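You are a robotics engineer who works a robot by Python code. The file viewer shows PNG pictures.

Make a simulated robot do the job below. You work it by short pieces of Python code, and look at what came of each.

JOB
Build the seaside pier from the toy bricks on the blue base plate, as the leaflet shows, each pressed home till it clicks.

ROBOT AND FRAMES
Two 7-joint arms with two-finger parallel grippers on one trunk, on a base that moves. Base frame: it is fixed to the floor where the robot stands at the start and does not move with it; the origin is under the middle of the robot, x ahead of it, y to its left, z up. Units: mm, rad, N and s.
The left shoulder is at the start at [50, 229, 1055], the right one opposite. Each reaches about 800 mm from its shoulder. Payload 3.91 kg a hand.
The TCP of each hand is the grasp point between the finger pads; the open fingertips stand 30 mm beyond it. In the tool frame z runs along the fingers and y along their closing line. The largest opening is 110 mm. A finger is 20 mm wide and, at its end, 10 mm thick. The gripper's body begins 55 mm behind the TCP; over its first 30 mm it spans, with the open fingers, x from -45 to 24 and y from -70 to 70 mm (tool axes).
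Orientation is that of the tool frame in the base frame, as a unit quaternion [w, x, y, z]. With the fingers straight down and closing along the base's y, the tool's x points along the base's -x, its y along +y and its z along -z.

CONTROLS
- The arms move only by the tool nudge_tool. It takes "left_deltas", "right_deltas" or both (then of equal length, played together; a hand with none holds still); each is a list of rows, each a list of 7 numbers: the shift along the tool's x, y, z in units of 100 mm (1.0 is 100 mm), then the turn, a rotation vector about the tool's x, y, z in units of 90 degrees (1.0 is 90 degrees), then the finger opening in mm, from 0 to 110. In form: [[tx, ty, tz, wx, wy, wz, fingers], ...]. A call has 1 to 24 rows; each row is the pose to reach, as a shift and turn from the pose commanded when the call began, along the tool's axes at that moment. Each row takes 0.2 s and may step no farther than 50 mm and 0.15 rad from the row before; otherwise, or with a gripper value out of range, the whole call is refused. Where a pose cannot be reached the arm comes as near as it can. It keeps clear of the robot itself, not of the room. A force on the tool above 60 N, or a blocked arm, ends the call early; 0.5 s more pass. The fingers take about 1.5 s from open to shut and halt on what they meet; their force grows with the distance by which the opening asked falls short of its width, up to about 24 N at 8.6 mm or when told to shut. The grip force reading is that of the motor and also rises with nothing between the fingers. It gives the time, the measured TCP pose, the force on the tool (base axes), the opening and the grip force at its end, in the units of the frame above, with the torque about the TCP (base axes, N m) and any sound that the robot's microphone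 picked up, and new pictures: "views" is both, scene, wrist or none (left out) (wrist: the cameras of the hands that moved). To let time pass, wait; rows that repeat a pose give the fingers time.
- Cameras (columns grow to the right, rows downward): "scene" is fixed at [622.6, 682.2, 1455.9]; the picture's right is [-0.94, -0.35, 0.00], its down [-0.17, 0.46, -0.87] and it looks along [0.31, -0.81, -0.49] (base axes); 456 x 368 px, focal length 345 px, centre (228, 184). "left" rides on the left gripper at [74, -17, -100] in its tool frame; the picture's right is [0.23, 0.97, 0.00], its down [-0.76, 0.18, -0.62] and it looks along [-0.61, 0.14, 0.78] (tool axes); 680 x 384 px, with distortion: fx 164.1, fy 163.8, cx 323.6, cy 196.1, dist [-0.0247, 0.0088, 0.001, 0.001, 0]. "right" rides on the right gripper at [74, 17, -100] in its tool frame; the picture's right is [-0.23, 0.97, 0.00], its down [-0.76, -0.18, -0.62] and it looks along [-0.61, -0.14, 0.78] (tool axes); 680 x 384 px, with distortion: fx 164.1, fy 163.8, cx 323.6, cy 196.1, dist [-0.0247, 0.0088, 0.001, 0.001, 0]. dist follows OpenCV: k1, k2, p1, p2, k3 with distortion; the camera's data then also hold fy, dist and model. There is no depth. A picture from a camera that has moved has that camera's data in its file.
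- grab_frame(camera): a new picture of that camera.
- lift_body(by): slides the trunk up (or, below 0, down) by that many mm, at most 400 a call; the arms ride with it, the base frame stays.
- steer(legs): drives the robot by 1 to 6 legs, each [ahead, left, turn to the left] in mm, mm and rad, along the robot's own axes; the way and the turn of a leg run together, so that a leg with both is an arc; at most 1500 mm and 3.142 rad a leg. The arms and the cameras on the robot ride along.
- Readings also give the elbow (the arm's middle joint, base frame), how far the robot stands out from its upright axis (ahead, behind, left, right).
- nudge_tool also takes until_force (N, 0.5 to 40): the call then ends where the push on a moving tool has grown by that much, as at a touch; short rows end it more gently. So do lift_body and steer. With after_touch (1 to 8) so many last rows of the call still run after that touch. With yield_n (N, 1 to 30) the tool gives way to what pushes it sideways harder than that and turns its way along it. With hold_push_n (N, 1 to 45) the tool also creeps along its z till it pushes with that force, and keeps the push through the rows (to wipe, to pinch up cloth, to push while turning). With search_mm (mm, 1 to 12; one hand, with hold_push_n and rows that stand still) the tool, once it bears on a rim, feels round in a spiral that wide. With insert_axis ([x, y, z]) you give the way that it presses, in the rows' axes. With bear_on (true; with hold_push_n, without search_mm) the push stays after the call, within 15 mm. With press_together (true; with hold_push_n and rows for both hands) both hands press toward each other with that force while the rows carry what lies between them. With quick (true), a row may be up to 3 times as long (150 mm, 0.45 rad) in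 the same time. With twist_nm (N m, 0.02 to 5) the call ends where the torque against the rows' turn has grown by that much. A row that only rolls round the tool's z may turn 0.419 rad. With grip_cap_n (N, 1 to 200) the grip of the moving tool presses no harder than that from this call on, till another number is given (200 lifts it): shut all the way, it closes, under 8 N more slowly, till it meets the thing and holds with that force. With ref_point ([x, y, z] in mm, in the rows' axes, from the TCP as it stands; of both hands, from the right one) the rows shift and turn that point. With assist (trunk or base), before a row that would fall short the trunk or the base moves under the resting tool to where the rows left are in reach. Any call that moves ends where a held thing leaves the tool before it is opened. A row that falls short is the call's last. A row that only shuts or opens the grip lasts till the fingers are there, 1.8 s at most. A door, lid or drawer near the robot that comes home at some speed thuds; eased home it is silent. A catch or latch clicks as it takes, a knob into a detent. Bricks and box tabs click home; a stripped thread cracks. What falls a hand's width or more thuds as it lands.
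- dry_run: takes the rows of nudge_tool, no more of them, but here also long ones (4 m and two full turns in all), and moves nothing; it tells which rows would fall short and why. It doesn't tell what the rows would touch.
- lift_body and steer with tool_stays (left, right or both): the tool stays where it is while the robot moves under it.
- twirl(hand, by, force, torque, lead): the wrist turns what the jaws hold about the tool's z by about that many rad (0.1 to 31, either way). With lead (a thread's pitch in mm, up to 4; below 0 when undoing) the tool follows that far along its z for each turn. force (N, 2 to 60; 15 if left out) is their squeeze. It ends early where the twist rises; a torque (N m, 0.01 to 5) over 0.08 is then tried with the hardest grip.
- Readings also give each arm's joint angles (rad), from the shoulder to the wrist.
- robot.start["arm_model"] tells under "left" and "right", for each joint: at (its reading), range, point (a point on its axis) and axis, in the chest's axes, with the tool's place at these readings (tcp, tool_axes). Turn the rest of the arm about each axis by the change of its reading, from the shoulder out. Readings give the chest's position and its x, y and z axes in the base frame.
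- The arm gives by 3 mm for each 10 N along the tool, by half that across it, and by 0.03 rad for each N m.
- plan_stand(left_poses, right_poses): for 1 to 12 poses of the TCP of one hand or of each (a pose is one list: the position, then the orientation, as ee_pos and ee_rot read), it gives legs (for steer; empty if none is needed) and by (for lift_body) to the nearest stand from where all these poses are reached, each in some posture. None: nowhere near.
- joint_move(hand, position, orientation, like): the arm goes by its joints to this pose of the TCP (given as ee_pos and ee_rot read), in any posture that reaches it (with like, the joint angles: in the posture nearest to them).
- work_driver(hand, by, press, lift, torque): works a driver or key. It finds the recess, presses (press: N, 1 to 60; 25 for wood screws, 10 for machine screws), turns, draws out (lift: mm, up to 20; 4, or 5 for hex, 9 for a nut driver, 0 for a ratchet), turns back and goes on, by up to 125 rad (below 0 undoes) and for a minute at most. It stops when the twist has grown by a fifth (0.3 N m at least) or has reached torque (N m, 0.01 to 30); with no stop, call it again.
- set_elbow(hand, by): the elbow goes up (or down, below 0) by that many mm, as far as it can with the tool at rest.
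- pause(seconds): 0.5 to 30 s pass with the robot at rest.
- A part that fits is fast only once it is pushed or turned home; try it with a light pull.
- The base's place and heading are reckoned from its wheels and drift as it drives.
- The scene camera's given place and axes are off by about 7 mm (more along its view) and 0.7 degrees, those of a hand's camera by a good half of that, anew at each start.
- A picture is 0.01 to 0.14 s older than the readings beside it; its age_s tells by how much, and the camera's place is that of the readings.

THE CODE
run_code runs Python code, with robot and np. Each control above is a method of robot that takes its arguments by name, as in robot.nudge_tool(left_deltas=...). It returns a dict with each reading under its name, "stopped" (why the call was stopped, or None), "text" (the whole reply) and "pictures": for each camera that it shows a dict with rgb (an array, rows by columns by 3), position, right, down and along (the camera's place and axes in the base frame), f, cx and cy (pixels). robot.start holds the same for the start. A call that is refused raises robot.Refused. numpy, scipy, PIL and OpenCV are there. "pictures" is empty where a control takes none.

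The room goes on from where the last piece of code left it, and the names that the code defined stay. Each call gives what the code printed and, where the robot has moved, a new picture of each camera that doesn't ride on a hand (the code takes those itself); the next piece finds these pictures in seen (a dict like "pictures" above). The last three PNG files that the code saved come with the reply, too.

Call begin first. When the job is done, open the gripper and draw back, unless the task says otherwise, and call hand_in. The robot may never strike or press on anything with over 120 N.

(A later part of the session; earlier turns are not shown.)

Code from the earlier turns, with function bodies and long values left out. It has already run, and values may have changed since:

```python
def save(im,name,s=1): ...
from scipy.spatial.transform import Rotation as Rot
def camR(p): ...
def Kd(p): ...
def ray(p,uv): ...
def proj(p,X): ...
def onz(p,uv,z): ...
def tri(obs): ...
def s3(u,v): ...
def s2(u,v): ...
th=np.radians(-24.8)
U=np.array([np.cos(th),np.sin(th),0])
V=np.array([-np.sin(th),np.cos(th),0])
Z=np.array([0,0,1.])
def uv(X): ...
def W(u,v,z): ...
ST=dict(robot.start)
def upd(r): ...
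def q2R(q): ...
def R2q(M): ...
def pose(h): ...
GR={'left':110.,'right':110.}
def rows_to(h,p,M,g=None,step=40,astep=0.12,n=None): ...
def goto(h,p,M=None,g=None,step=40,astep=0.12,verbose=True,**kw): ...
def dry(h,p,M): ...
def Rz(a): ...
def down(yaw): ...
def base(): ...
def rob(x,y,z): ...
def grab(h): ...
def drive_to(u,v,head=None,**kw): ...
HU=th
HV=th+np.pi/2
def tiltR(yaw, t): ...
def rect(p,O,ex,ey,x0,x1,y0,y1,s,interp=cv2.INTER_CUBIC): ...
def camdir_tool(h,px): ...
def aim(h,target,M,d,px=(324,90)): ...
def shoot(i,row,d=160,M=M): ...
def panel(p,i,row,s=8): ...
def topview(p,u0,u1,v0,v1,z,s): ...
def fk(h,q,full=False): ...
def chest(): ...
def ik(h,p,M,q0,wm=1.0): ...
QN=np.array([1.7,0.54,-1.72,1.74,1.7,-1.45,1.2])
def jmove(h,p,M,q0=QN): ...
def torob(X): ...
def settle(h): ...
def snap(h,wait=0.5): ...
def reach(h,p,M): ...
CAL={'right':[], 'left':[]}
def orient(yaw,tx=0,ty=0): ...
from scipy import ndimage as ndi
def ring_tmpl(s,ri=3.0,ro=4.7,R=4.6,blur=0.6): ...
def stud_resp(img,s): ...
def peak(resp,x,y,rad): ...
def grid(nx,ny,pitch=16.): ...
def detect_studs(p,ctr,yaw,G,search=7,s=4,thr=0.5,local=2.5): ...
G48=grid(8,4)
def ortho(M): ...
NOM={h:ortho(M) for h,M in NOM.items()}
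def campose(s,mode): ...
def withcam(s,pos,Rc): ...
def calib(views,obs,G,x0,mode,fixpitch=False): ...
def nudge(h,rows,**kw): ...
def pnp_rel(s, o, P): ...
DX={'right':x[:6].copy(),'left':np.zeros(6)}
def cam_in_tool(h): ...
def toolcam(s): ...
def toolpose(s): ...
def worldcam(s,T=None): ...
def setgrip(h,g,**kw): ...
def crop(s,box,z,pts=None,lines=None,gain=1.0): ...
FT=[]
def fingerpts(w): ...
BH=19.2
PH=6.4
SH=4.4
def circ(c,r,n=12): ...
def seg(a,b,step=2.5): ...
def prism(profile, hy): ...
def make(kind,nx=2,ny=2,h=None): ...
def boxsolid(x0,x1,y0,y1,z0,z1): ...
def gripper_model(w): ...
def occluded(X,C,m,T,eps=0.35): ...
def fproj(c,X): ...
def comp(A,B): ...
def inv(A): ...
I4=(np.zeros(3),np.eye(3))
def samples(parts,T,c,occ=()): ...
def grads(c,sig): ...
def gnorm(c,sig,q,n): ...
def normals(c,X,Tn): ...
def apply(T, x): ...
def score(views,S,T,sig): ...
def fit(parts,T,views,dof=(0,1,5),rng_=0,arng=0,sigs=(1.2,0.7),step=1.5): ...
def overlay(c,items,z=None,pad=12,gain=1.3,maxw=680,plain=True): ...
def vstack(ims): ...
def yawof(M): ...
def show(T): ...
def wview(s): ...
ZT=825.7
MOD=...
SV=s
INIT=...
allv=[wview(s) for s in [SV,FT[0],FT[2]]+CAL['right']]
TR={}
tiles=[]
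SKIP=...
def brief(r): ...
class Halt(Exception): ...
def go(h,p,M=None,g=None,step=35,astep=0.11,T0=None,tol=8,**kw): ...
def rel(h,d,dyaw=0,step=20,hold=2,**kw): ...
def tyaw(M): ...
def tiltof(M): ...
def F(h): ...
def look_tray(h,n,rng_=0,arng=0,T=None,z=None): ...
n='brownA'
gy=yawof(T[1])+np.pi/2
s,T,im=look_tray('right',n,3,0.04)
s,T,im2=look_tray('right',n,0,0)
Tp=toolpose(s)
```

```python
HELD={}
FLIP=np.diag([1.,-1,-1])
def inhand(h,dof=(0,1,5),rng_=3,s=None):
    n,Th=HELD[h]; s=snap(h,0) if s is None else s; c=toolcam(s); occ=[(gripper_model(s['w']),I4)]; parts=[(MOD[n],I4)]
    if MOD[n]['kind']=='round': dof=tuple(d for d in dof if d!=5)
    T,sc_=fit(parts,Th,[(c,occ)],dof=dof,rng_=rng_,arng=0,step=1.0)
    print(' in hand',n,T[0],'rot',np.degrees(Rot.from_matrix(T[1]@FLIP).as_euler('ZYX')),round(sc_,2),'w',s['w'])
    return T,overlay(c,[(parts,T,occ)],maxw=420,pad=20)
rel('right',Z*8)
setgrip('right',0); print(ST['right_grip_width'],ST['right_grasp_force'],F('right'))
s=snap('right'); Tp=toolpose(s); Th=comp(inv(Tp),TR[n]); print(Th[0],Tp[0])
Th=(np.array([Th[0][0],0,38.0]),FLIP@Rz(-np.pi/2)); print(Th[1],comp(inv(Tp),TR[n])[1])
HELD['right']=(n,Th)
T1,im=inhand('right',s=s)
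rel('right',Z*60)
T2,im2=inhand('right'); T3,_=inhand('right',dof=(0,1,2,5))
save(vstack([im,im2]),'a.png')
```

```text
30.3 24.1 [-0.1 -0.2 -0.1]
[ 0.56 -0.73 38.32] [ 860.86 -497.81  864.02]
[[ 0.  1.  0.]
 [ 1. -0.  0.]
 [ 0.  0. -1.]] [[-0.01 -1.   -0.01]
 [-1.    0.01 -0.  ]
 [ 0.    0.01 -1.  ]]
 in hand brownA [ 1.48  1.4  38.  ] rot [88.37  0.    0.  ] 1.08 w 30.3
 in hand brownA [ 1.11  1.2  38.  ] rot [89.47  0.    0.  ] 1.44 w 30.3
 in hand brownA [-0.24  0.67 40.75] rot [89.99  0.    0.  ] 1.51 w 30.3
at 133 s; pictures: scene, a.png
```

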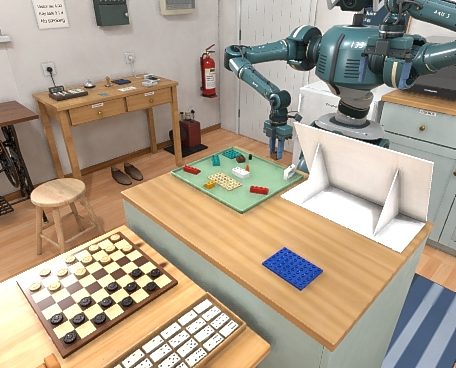

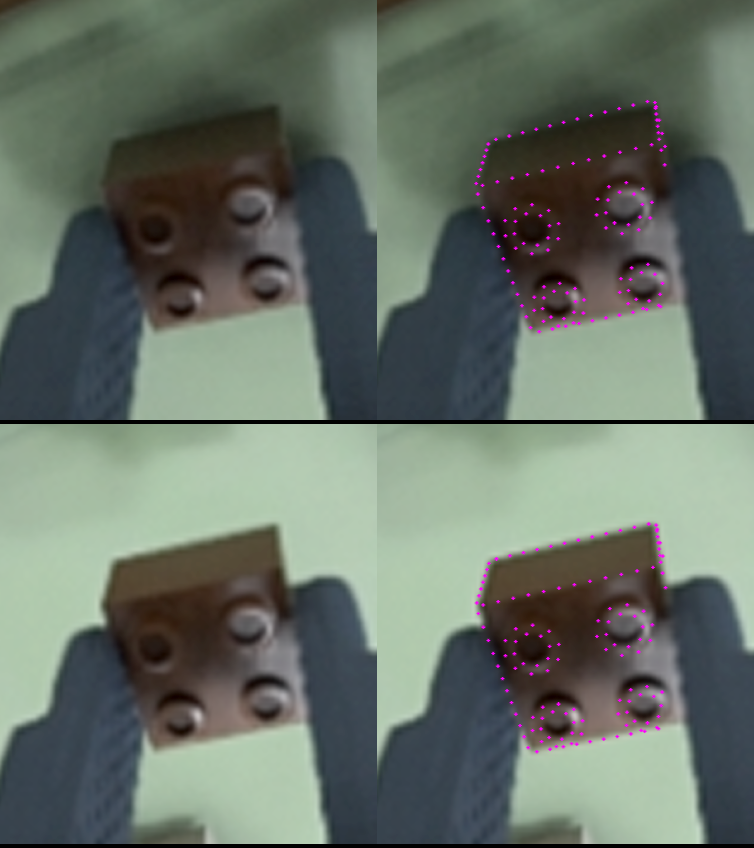

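```python
DX['right'][:3]+=NOM['right'].T@np.array([0,-1.1,0]); print(cam_in_tool('right')[0])
T2,_=inhand('right'); HELD['right']=(n,(np.array([T2[0][0],0,38.]),FLIP@Rz(-np.pi/2)))
rel('right',Z*100+U*40)
go('right',rob(380,-230,1160),down(base()[2]))
drive_to(1270,-485,HV)
print(ST['left_joint angles'])
tc=W(1068,108,836)
views=[(0,0,0,200,(324,90)),(0,0,-12,260,(324,90)),(0,-15,0,210,(260,80)),(-35,0,0,200,(324,90)),(-75,0,0,200,(324,90)),(-75,-8,8,235,(340,80)),(-30,12,-5,220,(380,90)),(35,0,0,200,(324,90)),(75,0,0,200,(324,90)),(75,12,-10,220,(324,80)),(40,0,-20,200,(324,120)),(0,0,0,190,(324,110))]
for yw,tx,ty,d,px in views:
    M=orient(HV+np.radians(yw),tx,ty); p=aim('left',tc,M,d,px)
    low=min((p+M@np.array([0,sy*65,30]))[2] for sy in(-1,1))
    c0,C=chest(); q,e,m=ik('left',C.T@(p-c0),C.T@M,QN)
    print(yw,tx,ty,uv(p),round(low),round(e,1),round(m,2),uv(c0+C@fk('left',q,True)[2][3]))
```

```text
[  70.17   19.56 -101.97]
 in hand brownA [ 1.16 -0.02 38.  ] rot [90.01  0.    0.  ] 1.46 w 30.3
base [1265.87 -481.65] 89.9453013063746 [421.0, 295.0, 560.0, 547.0]
[2.346, 1.1, -1.752, 2.093, 2.131, -1.836, 1.035]
0 0 0 [1055.87  163.01  935.04] 905 0.0 0.4 [1000.5  -129.11 1169.43]
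0 0 -12 [1057.33  123.23 1001.53] 972 0.0 0.65 [ 884.11 -161.34 1204.5 ]
0 -15 0 [1020.39  156.49  952.18] 906 0.0 0.49 [ 986.31 -128.75 1181.2 ]
-35 0 0 [1089.61  160.02  935.04] 905 0.0 0.42 [1014.88 -127.79 1169.28]
-75 0 0 [1117.99  133.96  935.04] 905 0.0 0.57 [ 984.   -131.41 1169.91]
-75 -8 8 [1154.39  107.89  957.53] 919 0.0 0.54 [ 984.04 -127.11 1193.79]
-30 12 -5 [1116.29  146.62  959.19] 916 0.0 0.57 [ 978.85 -131.59 1173.46]
35 0 0 [1026.51  146.1   935.04] 905 0.0 0.57 [ 946.96 -140.32 1169.77]
75 0 0 [1011.73  110.52  935.04] 905 0.0 0.59 [ 893.47 -161.6  1173.62]
75 12 -10 [1018.49   80.54  959.08] 917 0.0 0.61 [ 845.82 -193.72 1170.64]
40 0 -20 [1067.29   99.86  934.31] 906 0.0 0.6 [ 900.52 -159.46 1167.49]
0 0 0 [1059.56  147.34  922.62] 893 0.0 0.59 [ 971.39 -135.77 1161.92]
at 140 s; pictures: scene
```

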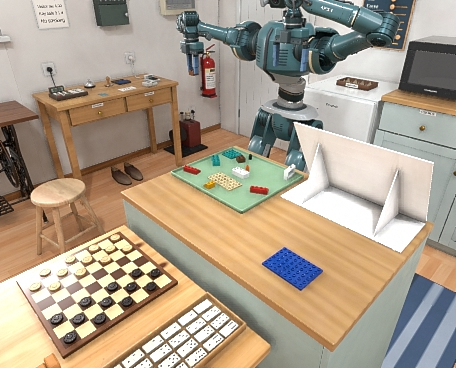

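```python
go('left',W(1060,-20,1120),down(HV))
for yw,tx,ty,d,px in views:
    M=orient(HV+np.radians(yw),tx,ty); p=aim('left',tc,M,d,px)
    go('left',p,M); s=snap('left'); CAL['left'].append(s)
obsL=[detect_studs(s,W(1068.4,108.3,836.5),th-np.radians(3.0),G48,search=7.5) for s in CAL['left']]
print([len(o) for o in obsL])
x,res=calib(CAL['left'],obsL,G48,np.r_[np.zeros(6),W(1068.4,108.3,836.5),th-np.radians(3.0),1.],'avg',True); print(x[:3],np.degrees(x[3:6]),uv(x[6:9]),np.degrees(x[9]-th),np.sqrt(np.mean(np.concatenate(res)**2)))
print('  ',[np.round(r_.reshape(-1,2).mean(0),2).tolist() for r_ in res], np.round([r_.reshape(-1,2).std(0).mean() for r_ in res],2))
save(np.vstack([np.hstack([topview(s,985,1155,55,160,836.5,2.5) for s in CAL['left'][i:i+3]]) for i in (0,3,6,9)]),'a.png')
```

```text
[32, 32, 32, 32, 31, 31, 32, 31, 32, 32, 32, 32]
[-1.14  1.44 -0.27] [ 0.13 -0.27 -0.22] [1064.69  107.56  835.48] -2.961823548709556 0.38805710430084167
   [[-0.0, 0.37], [0.59, -0.23], [-0.41, -0.0], [-0.4, -0.2], [0.64, 0.24], [-0.3, -0.19], [0.24, 0.29], [-0.05, -0.39], [-0.06, -0.39], [-0.31, 0.54], [0.49, 0.46], [-0.0, -0.44]] [0.15 0.19 0.1  0.11 0.16 0.14 0.18 0.12 0.14 0.26 0.15 0.15]
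at 170 s; pictures: scene, a.png
```

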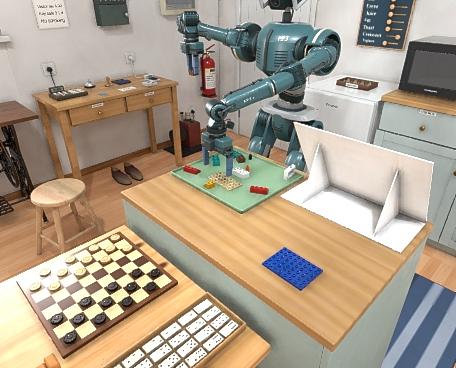

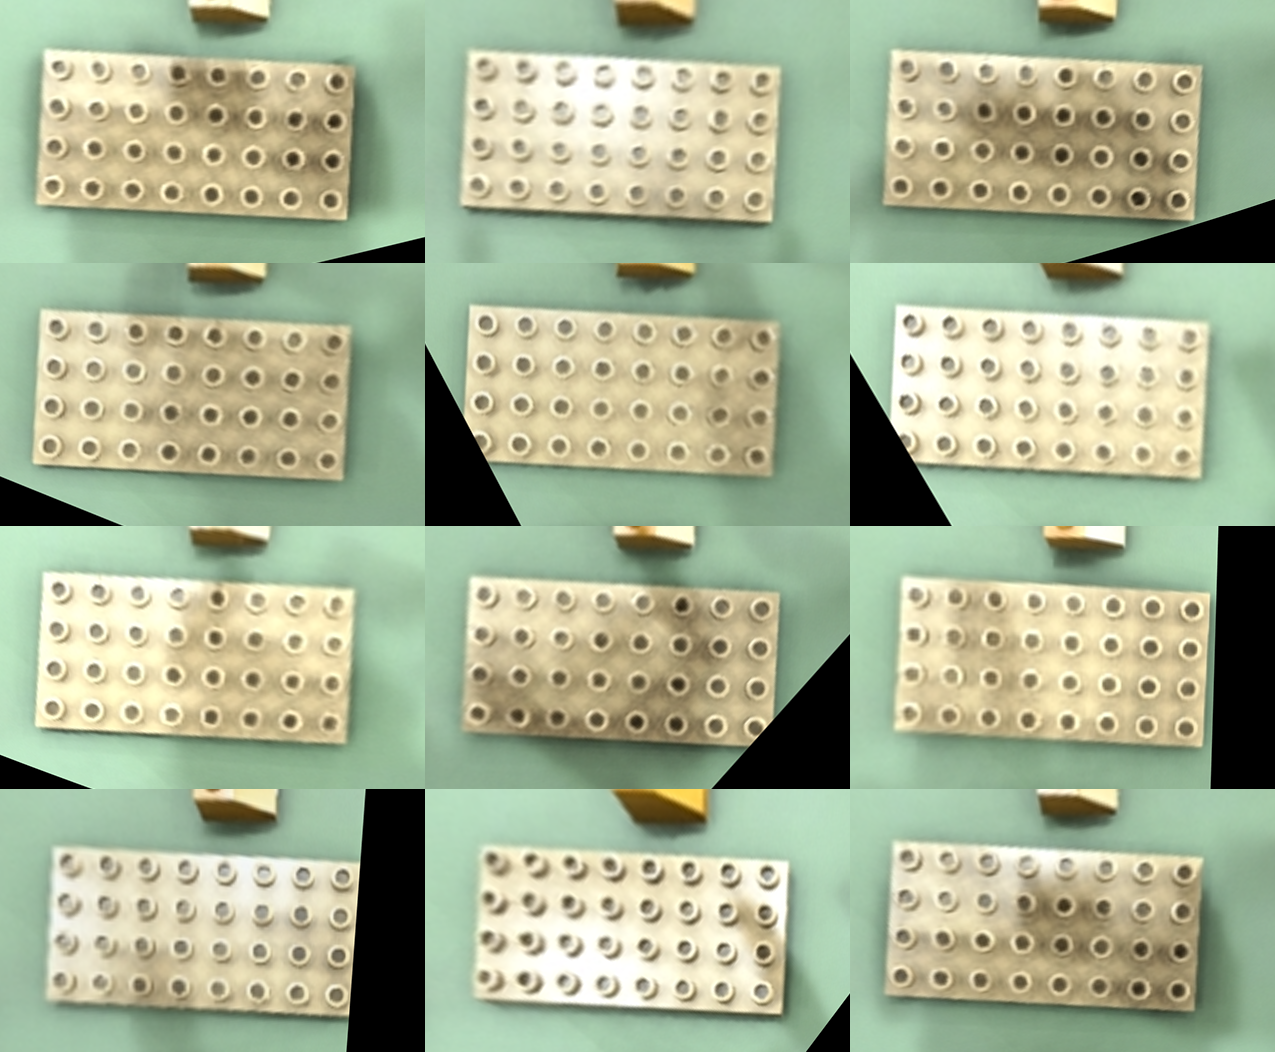

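```python
DX['left']=x[:6].copy(); print(cam_in_tool('left')[0])
c=toolcam(FT[1])
def onx(c,px,X=10):
    v=ray(c,px); return c['position']+v*(X-c['position'][0])/v[0]
for q in [(620,152),(660,140),(697,145),(730,248),(775,250),(805,355),(837,418)]:
    print(q,onx(c,(250+(q[0]+.5)/7-.5,135+(q[1]+.5)/7-.5),9))
go('left',W(1130,-60,980),down(HV)); s1=snap('left')
go('left',W(1040,100,980),down(HV)); s2_=snap('left')
save(s1['rgb'],'a.png',2); save(s2_['rgb'],'b.png',2)
```

```text
[  72.81  -17.89 -101.11]
(620, 152) [ 9.   17.49 27.78]
(660, 140) [ 9.   22.47 28.82]
(697, 145) [ 9.   26.58 25.43]
(730, 248) [ 9.   27.04  0.69]
(775, 250) [ 9.   31.23 -1.33]
(805, 355) [  9.    30.76 -19.51]
(837, 418) [  9.    31.6  -28.69]
at 175 s; pictures: scene, a.png, b.png
```

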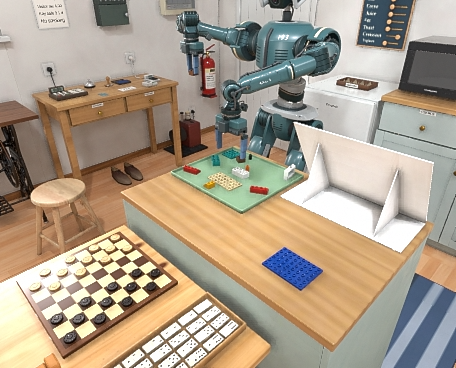

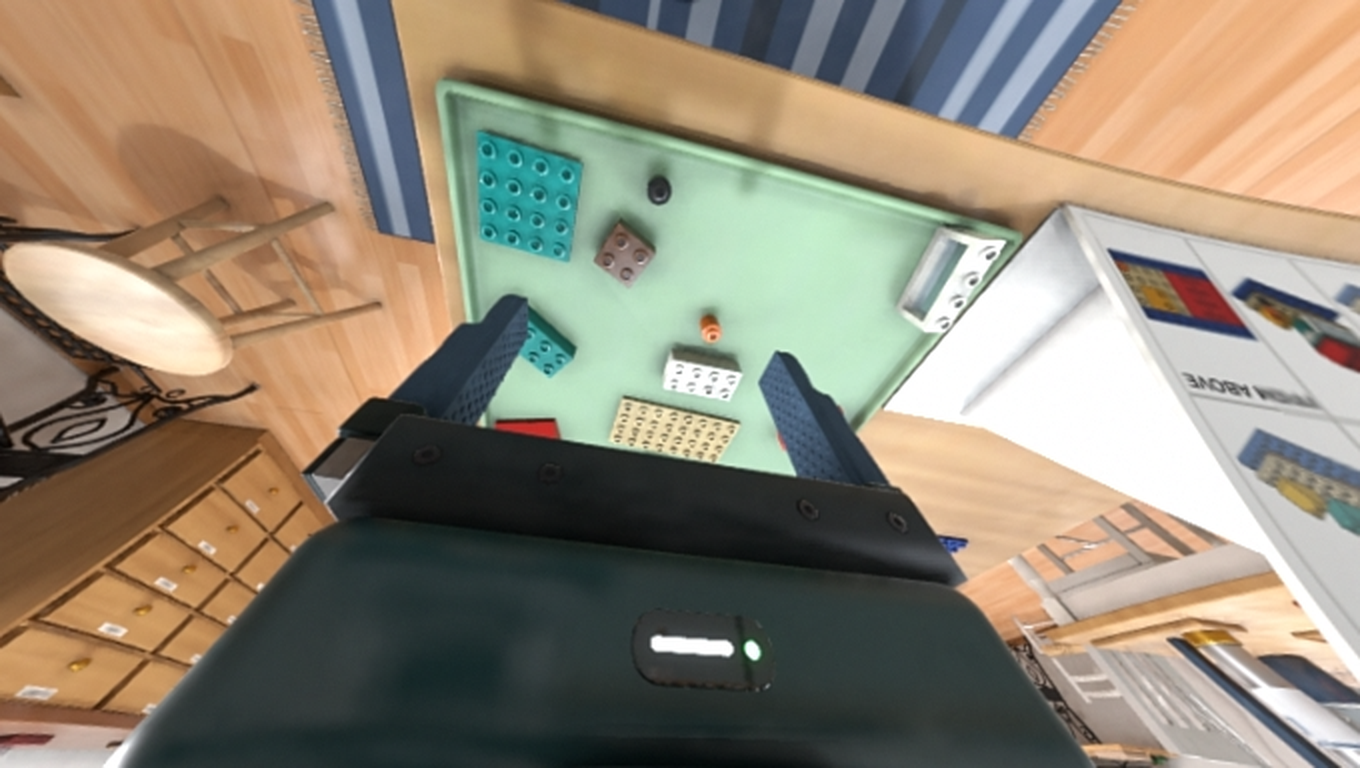

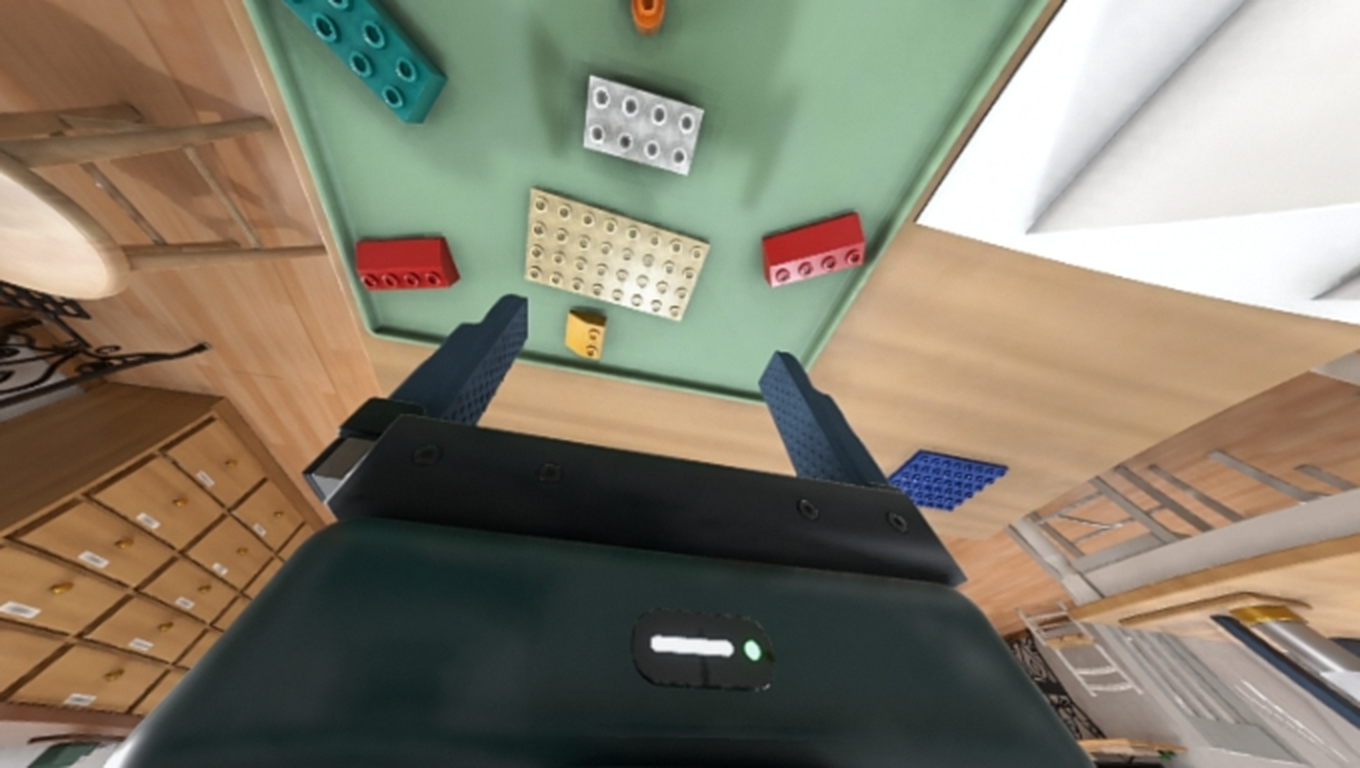

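```python
def gripper_model(w):
    hs=[boxsolid(-47,26,-72,72,-200,-53)]
    for sg in(-1,1):
        a_=sorted([sg*(w/2+0.2),sg*(w/2+12)]); b_=sorted([sg*(w/2+0.2),sg*(w/2+17)])
        hs+=[boxsolid(-10.5,10.5,a_[0],a_[1],-60,30.5),boxsolid(-11,11,b_[0],b_[1],-60,2)]
    return dict(hulls=hs,cyl=[])
INTRAY=[k for k in MOD if k!='brownA']
TRAY=(W(1075,35,ZT),Rz(th))
def reloc(s,rng_=9,arng=0.02,step=2.0):
    global TRAY
    parts=[(MOD[k],comp(inv(TRAY),TR[k])) for k in INTRAY]; v=wview(s)
    T,sc_=fit(parts,TRAY,[v],rng_=rng_,arng=arng,step=step,sigs=(1.5,0.8))
    D=comp(T,inv(TRAY))
    for k in INTRAY: TR[k]=comp(D,TR[k])
    print(' reloc',uv(T[0]-TRAY[0]),np.round(np.degrees(yawof(D[1])),2),round(sc_,2)); TRAY=T
    return overlay(v[0],[(parts,T,v[1])],maxw=900,plain=False)
im=reloc(s1,6,0.01); save(im,'a.png')
n='brownB'; T=TR[n]; gy=yawof(T[1])+np.pi; print(np.degrees(gy-HV))
go('left',T[0]+Z*(30+60),down(gy),g=46)
s,T,im=look_tray('left',n,3,0.05); save(im,'b.png'); save(s['rgb'],'c.png',2)
print(ST['left_joint angles'],uv(ST['left_elbow']))
```

```text
reloc [-4.5  -1.21  0.  ] 0.06 1.03
65.62905331843677
 see brownB uvz [1149.84  -64.13  825.7 ] yaw -25.11 1.15
[1.663, 0.506, -2.11, 1.841, 1.511, -1.075, 2.475] [ 901.72 -153.2  1251.  ]
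at 177 s; pictures: scene, a.png, b.png, c.png
```

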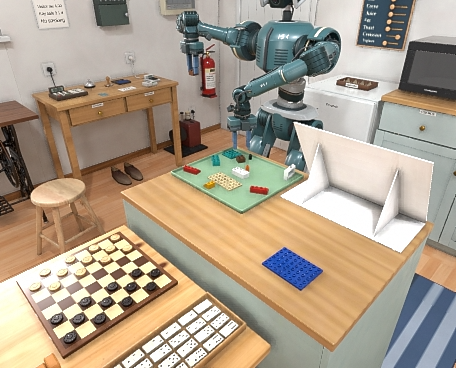

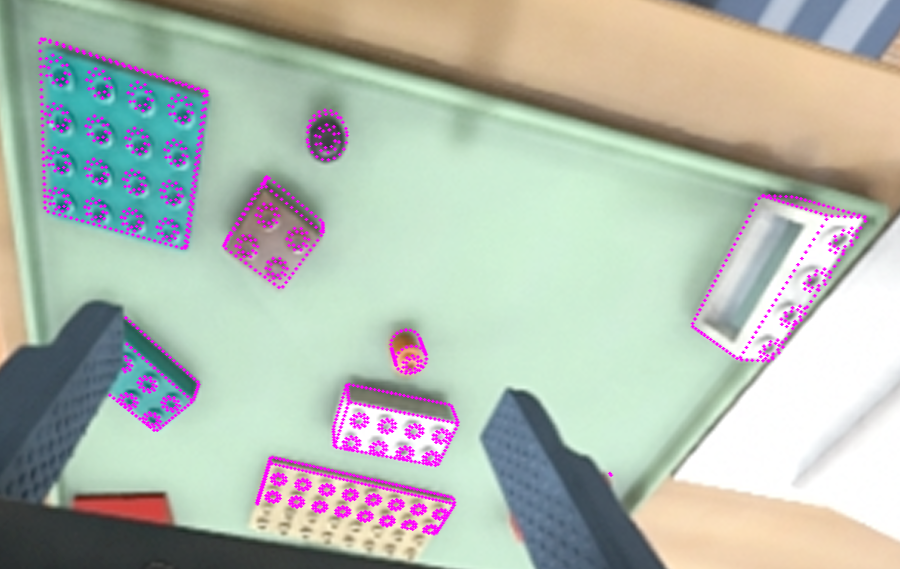

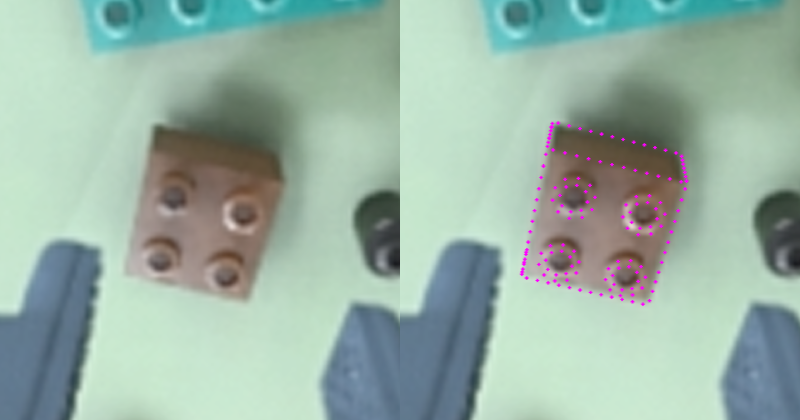

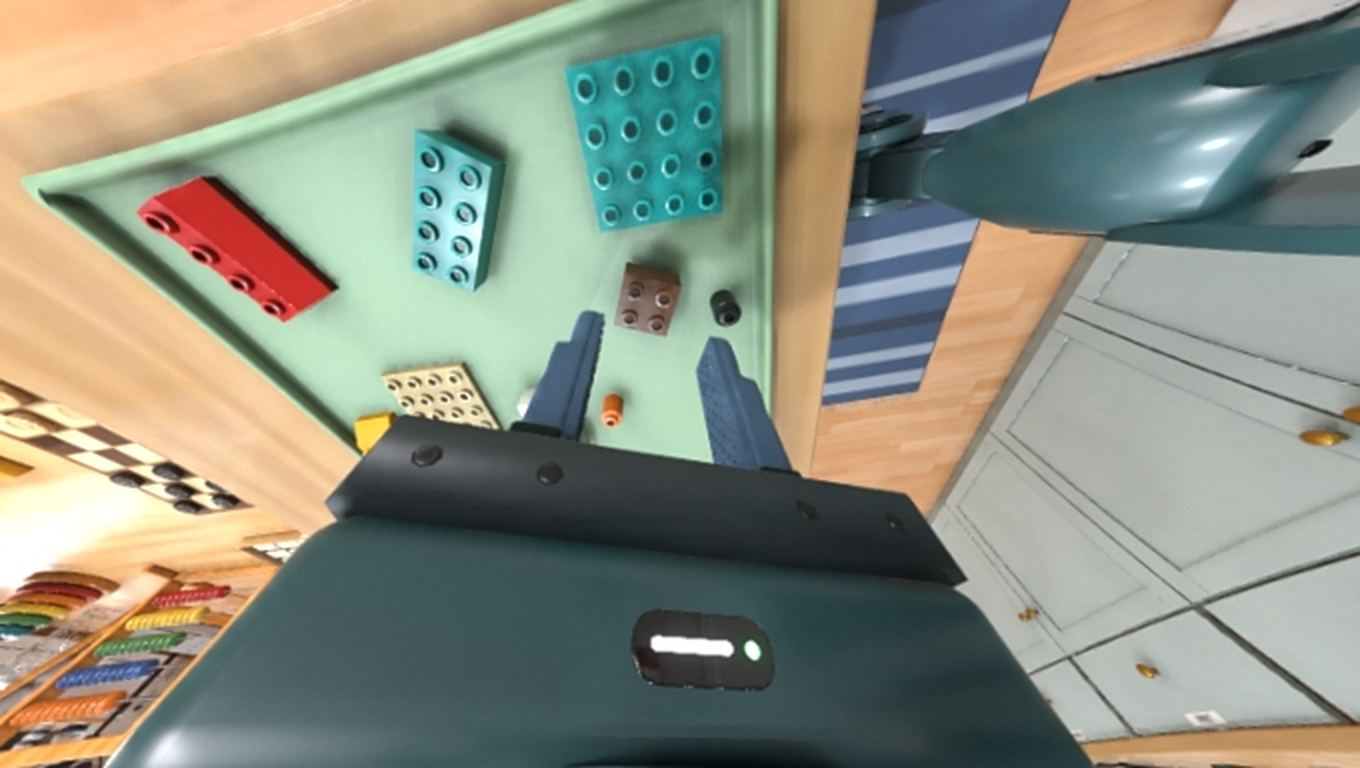

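```python
def hover(h,n,dyaw,w,ht=None,off=(0,0),rng_=3,arng=0.05):
    T=TR[n]; ht=MOD[n]['h']+35 if ht is None else ht
    go(h,T[0]+T[1]@np.array([*off,0.])+Z*(30+ht),down(yawof(T[1])+dyaw),g=w)
    return look_tray(h,n,rng_,arng)
def pick(h,n,dyaw,tip,s,off=(0,0),touch=True,lift=60):
    ims=[]
    def tgt(ht): T=TR[n]; return T[0]+T[1]@np.array([*off,0.])+Z*(30+ht),down(yawof(T[1])+dyaw)
    def corr(s,dz):
        Tp=toolpose(s); p,M=tgt(0); d=p-Tp[0]; d[2]=dz; print('  corr',uv(d),tiltof(Tp[1])); return Tp[0]+d,M,Tp
    go(h,*tgt(MOD[n]['h']+SH+4),T0=toolpose(s),step=20)
    s,T,im=look_tray(h,n,1.5,0.02); ims.append(im)
    p,M,Tp=corr(s,0); go(h,p,M,T0=Tp)
    z0=toolpose(s)[0][2]-30-ZT
    r=rel(h,-Z*(z0-(4 if touch else tip)),step=5,until_force=4)
    if r['stopped']: save(vstack(ims),'a.png'); raise Halt('touched early %s'%(pose(h)[0][2]-30-ZT))
    s,T,im=look_tray(h,n,0,0); ims.append(im)
    p,M,Tp=corr(s,0)
    if np.linalg.norm(p-Tp[0])>0.8: go(h,p,M,T0=Tp)
    if touch:
        r=rel(h,-Z*9,step=1.2,hold=0,until_force=2.5); s=snap(h); print('  floor at',toolpose(s)[0][2]-30,F(h))
        if not r['stopped']: raise Halt('no floor')
        rel(h,Z*tip)
    setgrip(h,0); print('  grip',ST[h+'_grip_width'],ST[h+'_grasp_force'],F(h))
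    Mh=down(dyaw).T; Th=(np.array([0,0,30.+tip])-Mh@np.array([*off,0.]),Mh); HELD[h]=(n,Th)
    rel(h,Z*lift,step=15)
    T2,im=inhand(h); ims.append(im); HELD[h]=(n,T2)
    if n in INTRAY: INTRAY.remove(n)
    return ims
ims=pick('left','brownB',np.pi,8,s); save(vstack(ims),'a.png'); inhand('left',dof=(0,1,2,5));
```

```text
see brownB uvz [1149.24  -63.98  825.7 ] yaw -25.10 1.12
  corr [ 0.39 -2.05  0.  ] [-0.06 -0.43]
 see brownB uvz [1148.86  -63.84  825.7 ] yaw -24.55 1.14
  corr [-1.6   0.13  0.  ] [ 0.24 -0.07]
  >> ["stopped in row 6 (left hand): the force on the tool changed by as much as was asked; the commanded pose now lies on the row's line, as far along as the tool got"]
  floor at 824.774232706519 [-0.6  0.1 -0.1]
  grip 30.5 23.8 [ 0.5 -0.5  0.3]
 in hand brownB [ 0.47  0.72 38.  ] rot [0.06 0.   0.  ] 1.32 w 30.5
 in hand brownB [-2.05  1.83 43.33] rot [-1.74  0.    0.  ] 1.44 w 30.5
at 186 s; pictures: scene, a.png
```

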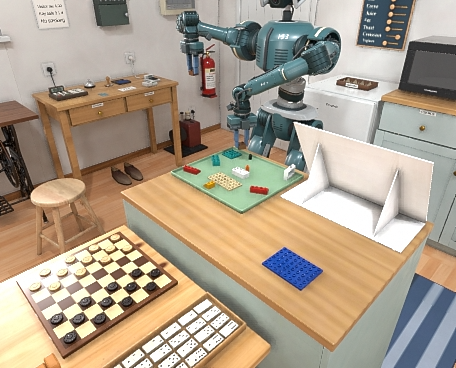

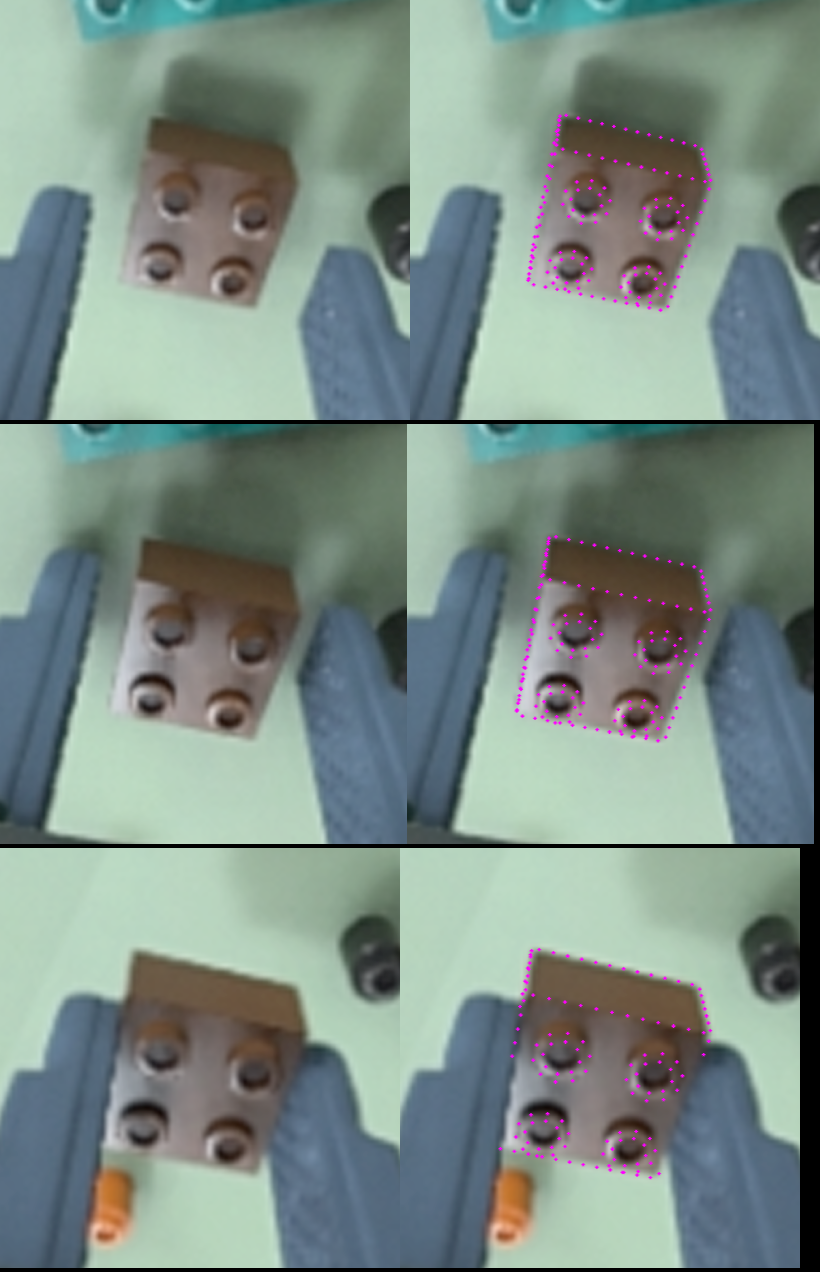

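```python
GP=0.5
def grads(c,sig):
    cache=c.setdefault('_g',{})
    if (sig,GP) not in cache:
        g=((np.asarray(c['rgb']).astype(np.float32)+4)/128)**GP*(11.3*0.5/GP)
        cache[(sig,GP)]=np.concatenate([np.stack([ndi.gaussian_filter(g[...,k],sig,order=o) for k in range(3)],-1) for o in((0,1),(1,0))],-1)
    return cache[(sig,GP)]
sl=snap('left'); sr=snap('right')
for GP in (0.5,1.0,1.5,2.2):
    print(GP)
    for h,s in(('left',sl),('right',sr)):
        inhand(h,s=s,rng_=0); inhand(h,dof=(0,1,2,5),s=s,rng_=0)
GP=1.0
_,i1=inhand('left',s=sl); _,i2=inhand('right',s=sr); save(vstack([i1,i2]),'a.png')
```

```text
0.5
 in hand brownB [ 0.46  0.7  38.  ] rot [0.15 0.   0.  ] 1.35 w 30.5
 in hand brownB [-2.    1.83 43.22] rot [-1.78  0.    0.  ] 1.44 w 30.5
 in hand brownA [ 1.    0.25 38.  ] rot [88.93  0.    0.  ] 1.5 w 30.3
 in hand brownA [-0.29 -0.22 40.68] rot [89.24  0.    0.  ] 1.55 w 30.3
1.0
 in hand brownB [ 0.5   0.71 38.  ] rot [0.06 0.   0.  ] 1.3 w 30.5
 in hand brownB [-1.65  1.77 42.36] rot [-1.9  0.   0. ] 1.36 w 30.5
 in hand brownA [ 1.02  0.24 38.  ] rot [88.97  0.    0.  ] 1.32 w 30.3
 in hand brownA [ 0.19 -0.07 39.88] rot [89.09  0.    0.  ] 1.35 w 30.3
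1.5
 in hand brownB [ 0.52  0.74 38.  ] rot [-0.05  0.    0.  ] 1.25 w 30.5
 in hand brownB [-1.15  1.57 41.4 ] rot [-1.39  0.    0.  ] 1.28 w 30.5
 in hand brownA [ 1.08  0.24 38.  ] rot [89.16  0.    0.  ] 1.22 w 30.3
 in hand brownA [ 0.59  0.07 38.94] rot [89.2  0.   0. ] 1.23 w 30.3
2.2
 in hand brownB [ 0.55  0.75 38.  ] rot [-0.12  0.    0.  ] 1.24 w 30.5
 in hand brownB [-0.72  1.36 40.67] rot [-1.02  0.    0.  ] 1.23 w 30.5
 in hand brownA [ 1.13  0.26 38.  ] rot [89.18  0.    0.  ] 1.15 w 30.3
 in hand brownA [ 0.94  0.2  38.29] rot [89.25  0.    0.  ] 1.16 w 30.3
 in hand brownB [ 0.5   0.71 38.  ] rot [0.06 0.   0.  ] 1.3 w 30.5
 in hand brownA [ 1.02  0.24 38.  ] rot [88.97  0.    0.  ] 1.32 w 30.3
at 187 s; pictures: scene, a.png
```

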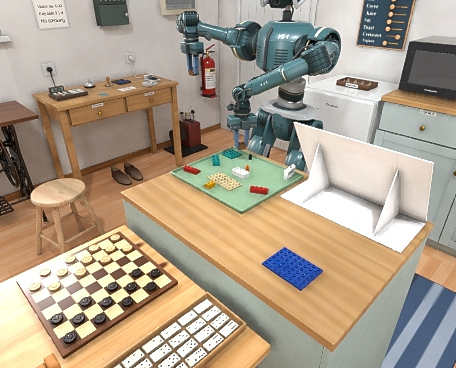

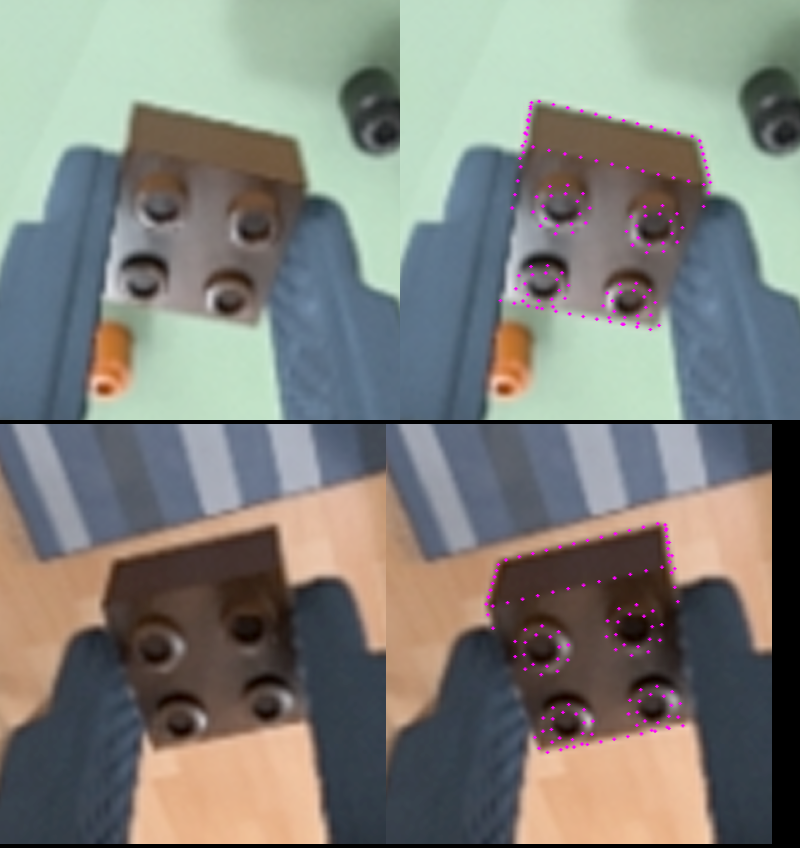

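```python
GP=2.0
def score(views,S,T,sig):
    tot=0;wt=0
    for (c,_),(P,Tn,Wt) in zip(views,S):
        if len(P)==0: continue
        q,n=normals(c,P@T[1].T+T[0],Tn@T[1].T); g=gnorm(c,sig,q,n); tot+=(Wt*np.sqrt(g+0.005)).sum(); wt+=Wt.sum()
    return tot/max(wt,1e-9)
def carry(h):
    p,M=pose(h)
    if p[2]<1000: go(h,np.r_[p[:2],1010],M)
    go(h,rob(390,240 if h=='left' else -240,1200),down(base()[2]))
def to_plate(v=320):
    b=uv([*base()[:2],0]); drive_to(b[0],-620); drive_to(70,-620,HU); drive_to(70,v,HU); drive_to(125,v,HU)
def to_tray(u):
    b=uv([*base()[:2],0]); drive_to(70,b[1]); drive_to(70,-620,HV); drive_to(u,-620,HV); drive_to(u,-488,HV)
carry('left'); carry('right')
to_plate()
print(ST['left_grip_width'],ST['right_grip_width'])
s=snap('right'); save(s['rgb'],'a.png',2); c=worldcam(s)
save(topview(c,400,900,0,500,826,2),'b.png')
```

```text
base [1264.76 -619.42] 89.8880055268615 [434.0, 295.0, 539.0, 540.0]
base [  82.29 -611.03] 0.9076599430446723 [435.0, 295.0, 539.0, 540.0]
base [ 72.18 309.63] 1.2514346201231665 [435.0, 295.0, 540.0, 539.0]
  >> ["stopped in leg 1: the robot was blocked (the scanner: something stands in the base's way); the commanded pose is now the measured one"]
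base [107.01 317.46] 1.4233219586624137 [435.0, 295.0, 539.0, 540.0]
30.5 30.3
at 221 s; pictures: scene, a.png, b.png
```

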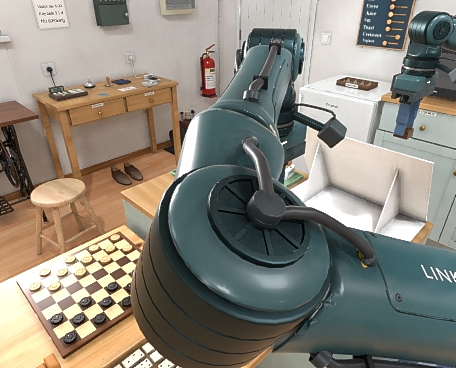

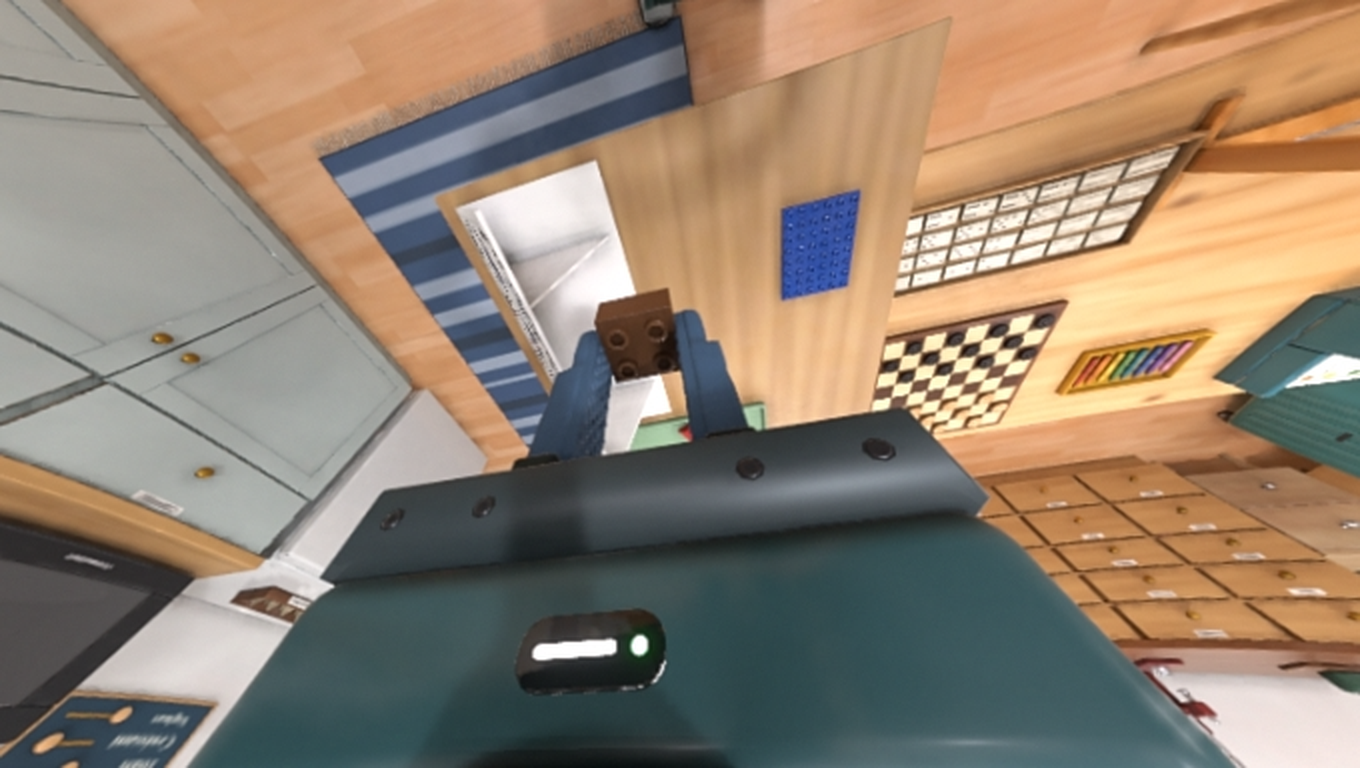

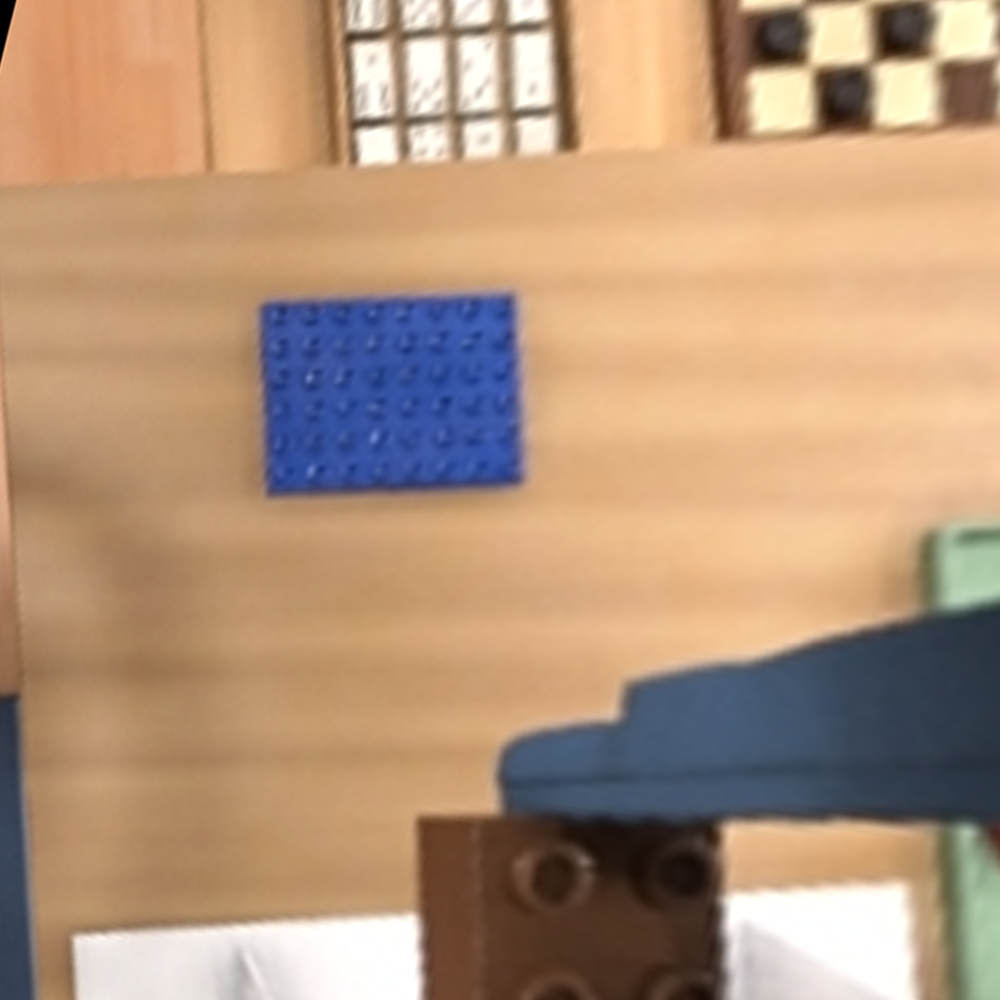

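```python
print(uv(ST['left_elbow']),uv(ST['right_elbow']),uv([622.6,682.2,1455.9]))
MOD['base']=make('box',8,6,PH)
BP=[(MOD['base'],I4)]
vv=[wview(x) for x in (s1,s2_,sl,CAL['left'][0],CAL['left'][1],CAL['left'][7])]
print([len(samples(BP,(W(625,295,821),Rz(th)),c,o)[0]) for c,o in vv])
PL0,sc_=fit(BP,(W(622,295,821),Rz(th)),[vv[1],vv[3],vv[4]],rng_=21,arng=0.04,step=3,sigs=(1.5,0.8)); print(show(PL0),sc_)
im1=overlay(vv[1][0],[(BP,PL0,vv[1][1])],maxw=500)
def heldocc(s):
    h=s['hand']; T=toolpose(s); o=[(gripper_model(s['w']),T)]
    if h in HELD: o.append((MOD[HELD[h][0]],comp(T,HELD[h][1])))
    return (worldcam(s,T),o)
v=heldocc(s)
PL,sc_=fit(BP,(W(596,303,821),Rz(th+0.035)),[v],rng_=4.5,arng=0.03); print(show(PL),sc_)
save(vstack([im1,overlay(v[0],[(BP,PL,v[1])],maxw=500)]),'a.png')
```

```text
[ 303.78  792.07 1338.4 ] [ 329.59 -159.24 1312.9 ] [ 279.03  880.44 1455.9 ]
[0, 379, 0, 848, 1091, 0]
uvz [614.2  281.23 821.  ] yaw -0.72 1.0014081608691932
uvz [596.16 302.41 821.  ] yaw 2.61 0.9099103718220939
at 221 s; pictures: a.png
```

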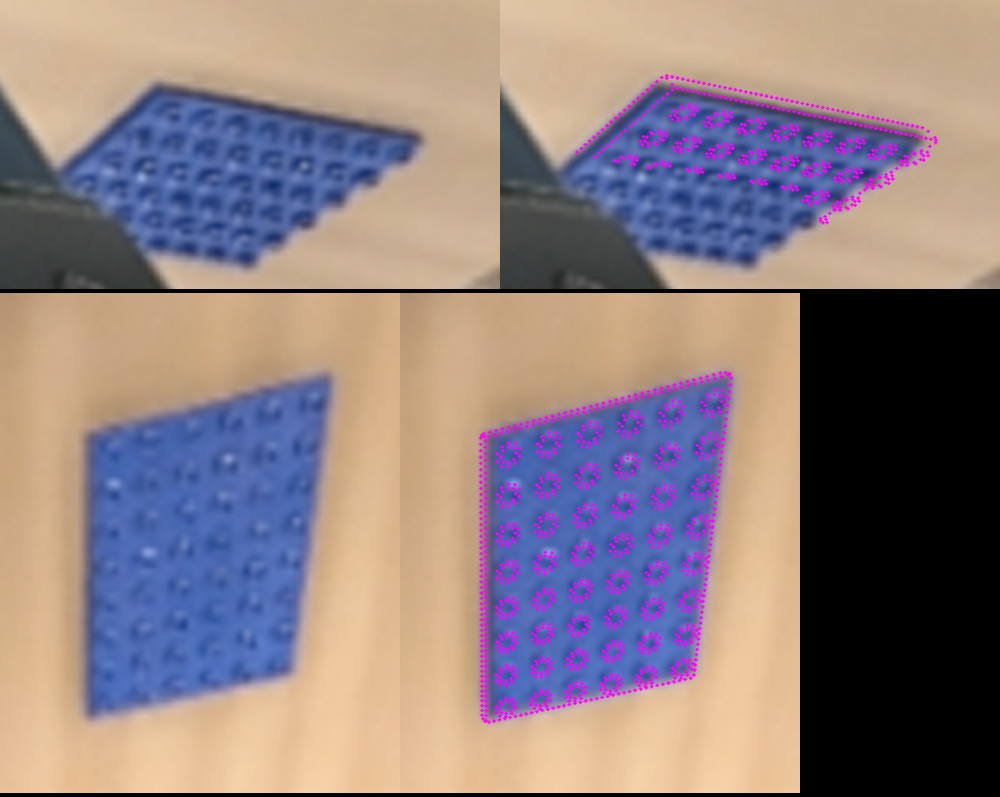

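```python
O=np.zeros(3)
def uv(X): X=np.array(X,float)-O; return np.array([X@U,X@V,X[2]])
def dv(X): X=np.array(X,float); return np.array([X@U,X@V,X[2]])
def W(u,v,z): return O+u*U+v*V+z*Z
def topview(p,u0,u1,v0,v1,z,s): return rect(p,O+Z*z,U,-V,u0,u1,-v1,-v0,s)
def shiftframe(D):
    global O,th,U,V,HU,HV,TRAY,PLATE
    D=(np.r_[D[0][:2],0],Rz(yawof(D[1])))
    O=D[0]+D[1]@O; th=th+yawof(D[1]); U=Rz(th)[:,0]; V=Rz(th)[:,1]; HU=th; HV=th+np.pi/2
    TRAY=comp(D,TRAY); PLATE=comp(D,PLATE)
    for k in INTRAY: TR[k]=comp(D,TR[k])
PLATE=(W(618,284,821),Rz(th+np.radians(0.3)))
shiftframe(comp(PL,inv(PLATE))); print(show(PLATE),uv([*base()[:2],0]))
drive_to(112,290,HU)
def cell(x0,y0,nx,ny,z,yaw=0): return (np.array([(x0+nx/2-4)*16,(y0+ny/2-3)*16,z]),Rz(yaw))
L1=PH; L2=L1+BH; L3=L2+PH
GOAL=dict(brownA=cell(5,2,2,2,L1),brownB=cell(1,2,2,2,L1),tan=cell(0,1,8,4,L2),teal=cell(0,3,4,2,L3),yellow=cell(5,3,2,2,L3),window=cell(0,1,4,1,L3),white=cell(0,3,4,2,L3+BH),tplate=cell(0,1,4,4,L3+2*BH),
  redA=cell(0,1,2,4,L3+2*BH+PH,np.pi),redB=cell(2,1,2,4,L3+2*BH+PH),black=cell(7,1,1,1,L3),orange=cell(7,1,1,1,L3+BH))
BUILT=[]
def built(): return BP+[(MOD[k],GOAL[k]) for k in BUILT]
go('right',W(560,230,1080),down(HU))
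go('right',PLATE[0]+U*30+Z*140,down(HU))
s=snap('right'); v=heldocc(s)
T,sc_=fit(BP,PLATE,[v],rng_=6,arng=0.03); T,sc_=fit(BP,T,[v],dof=(0,1,2,5)); print(show(T),sc_)
save(overlay(v[0],[(BP,T,v[1])]),'a.png'); save(s['rgb'],'b.png',2); print(ST['right_joint angles'],uv(ST['right_elbow']))
```

```text
uvz [618. 284. 821.] yaw 0.30 [129.85 318.79   0.  ]
base [111.4  288.32] 0.025830350445926444 [435.0, 295.0, 539.0, 540.0]
uvz [620.93 288.08 821.41] yaw -0.14 0.8558746556432517
[1.525, 0.08, -1.792, 1.058, 1.644, -1.351, 0.974] [ 470.33   54.73 1213.2 ]
at 226 s; pictures: scene, a.png, b.png
```

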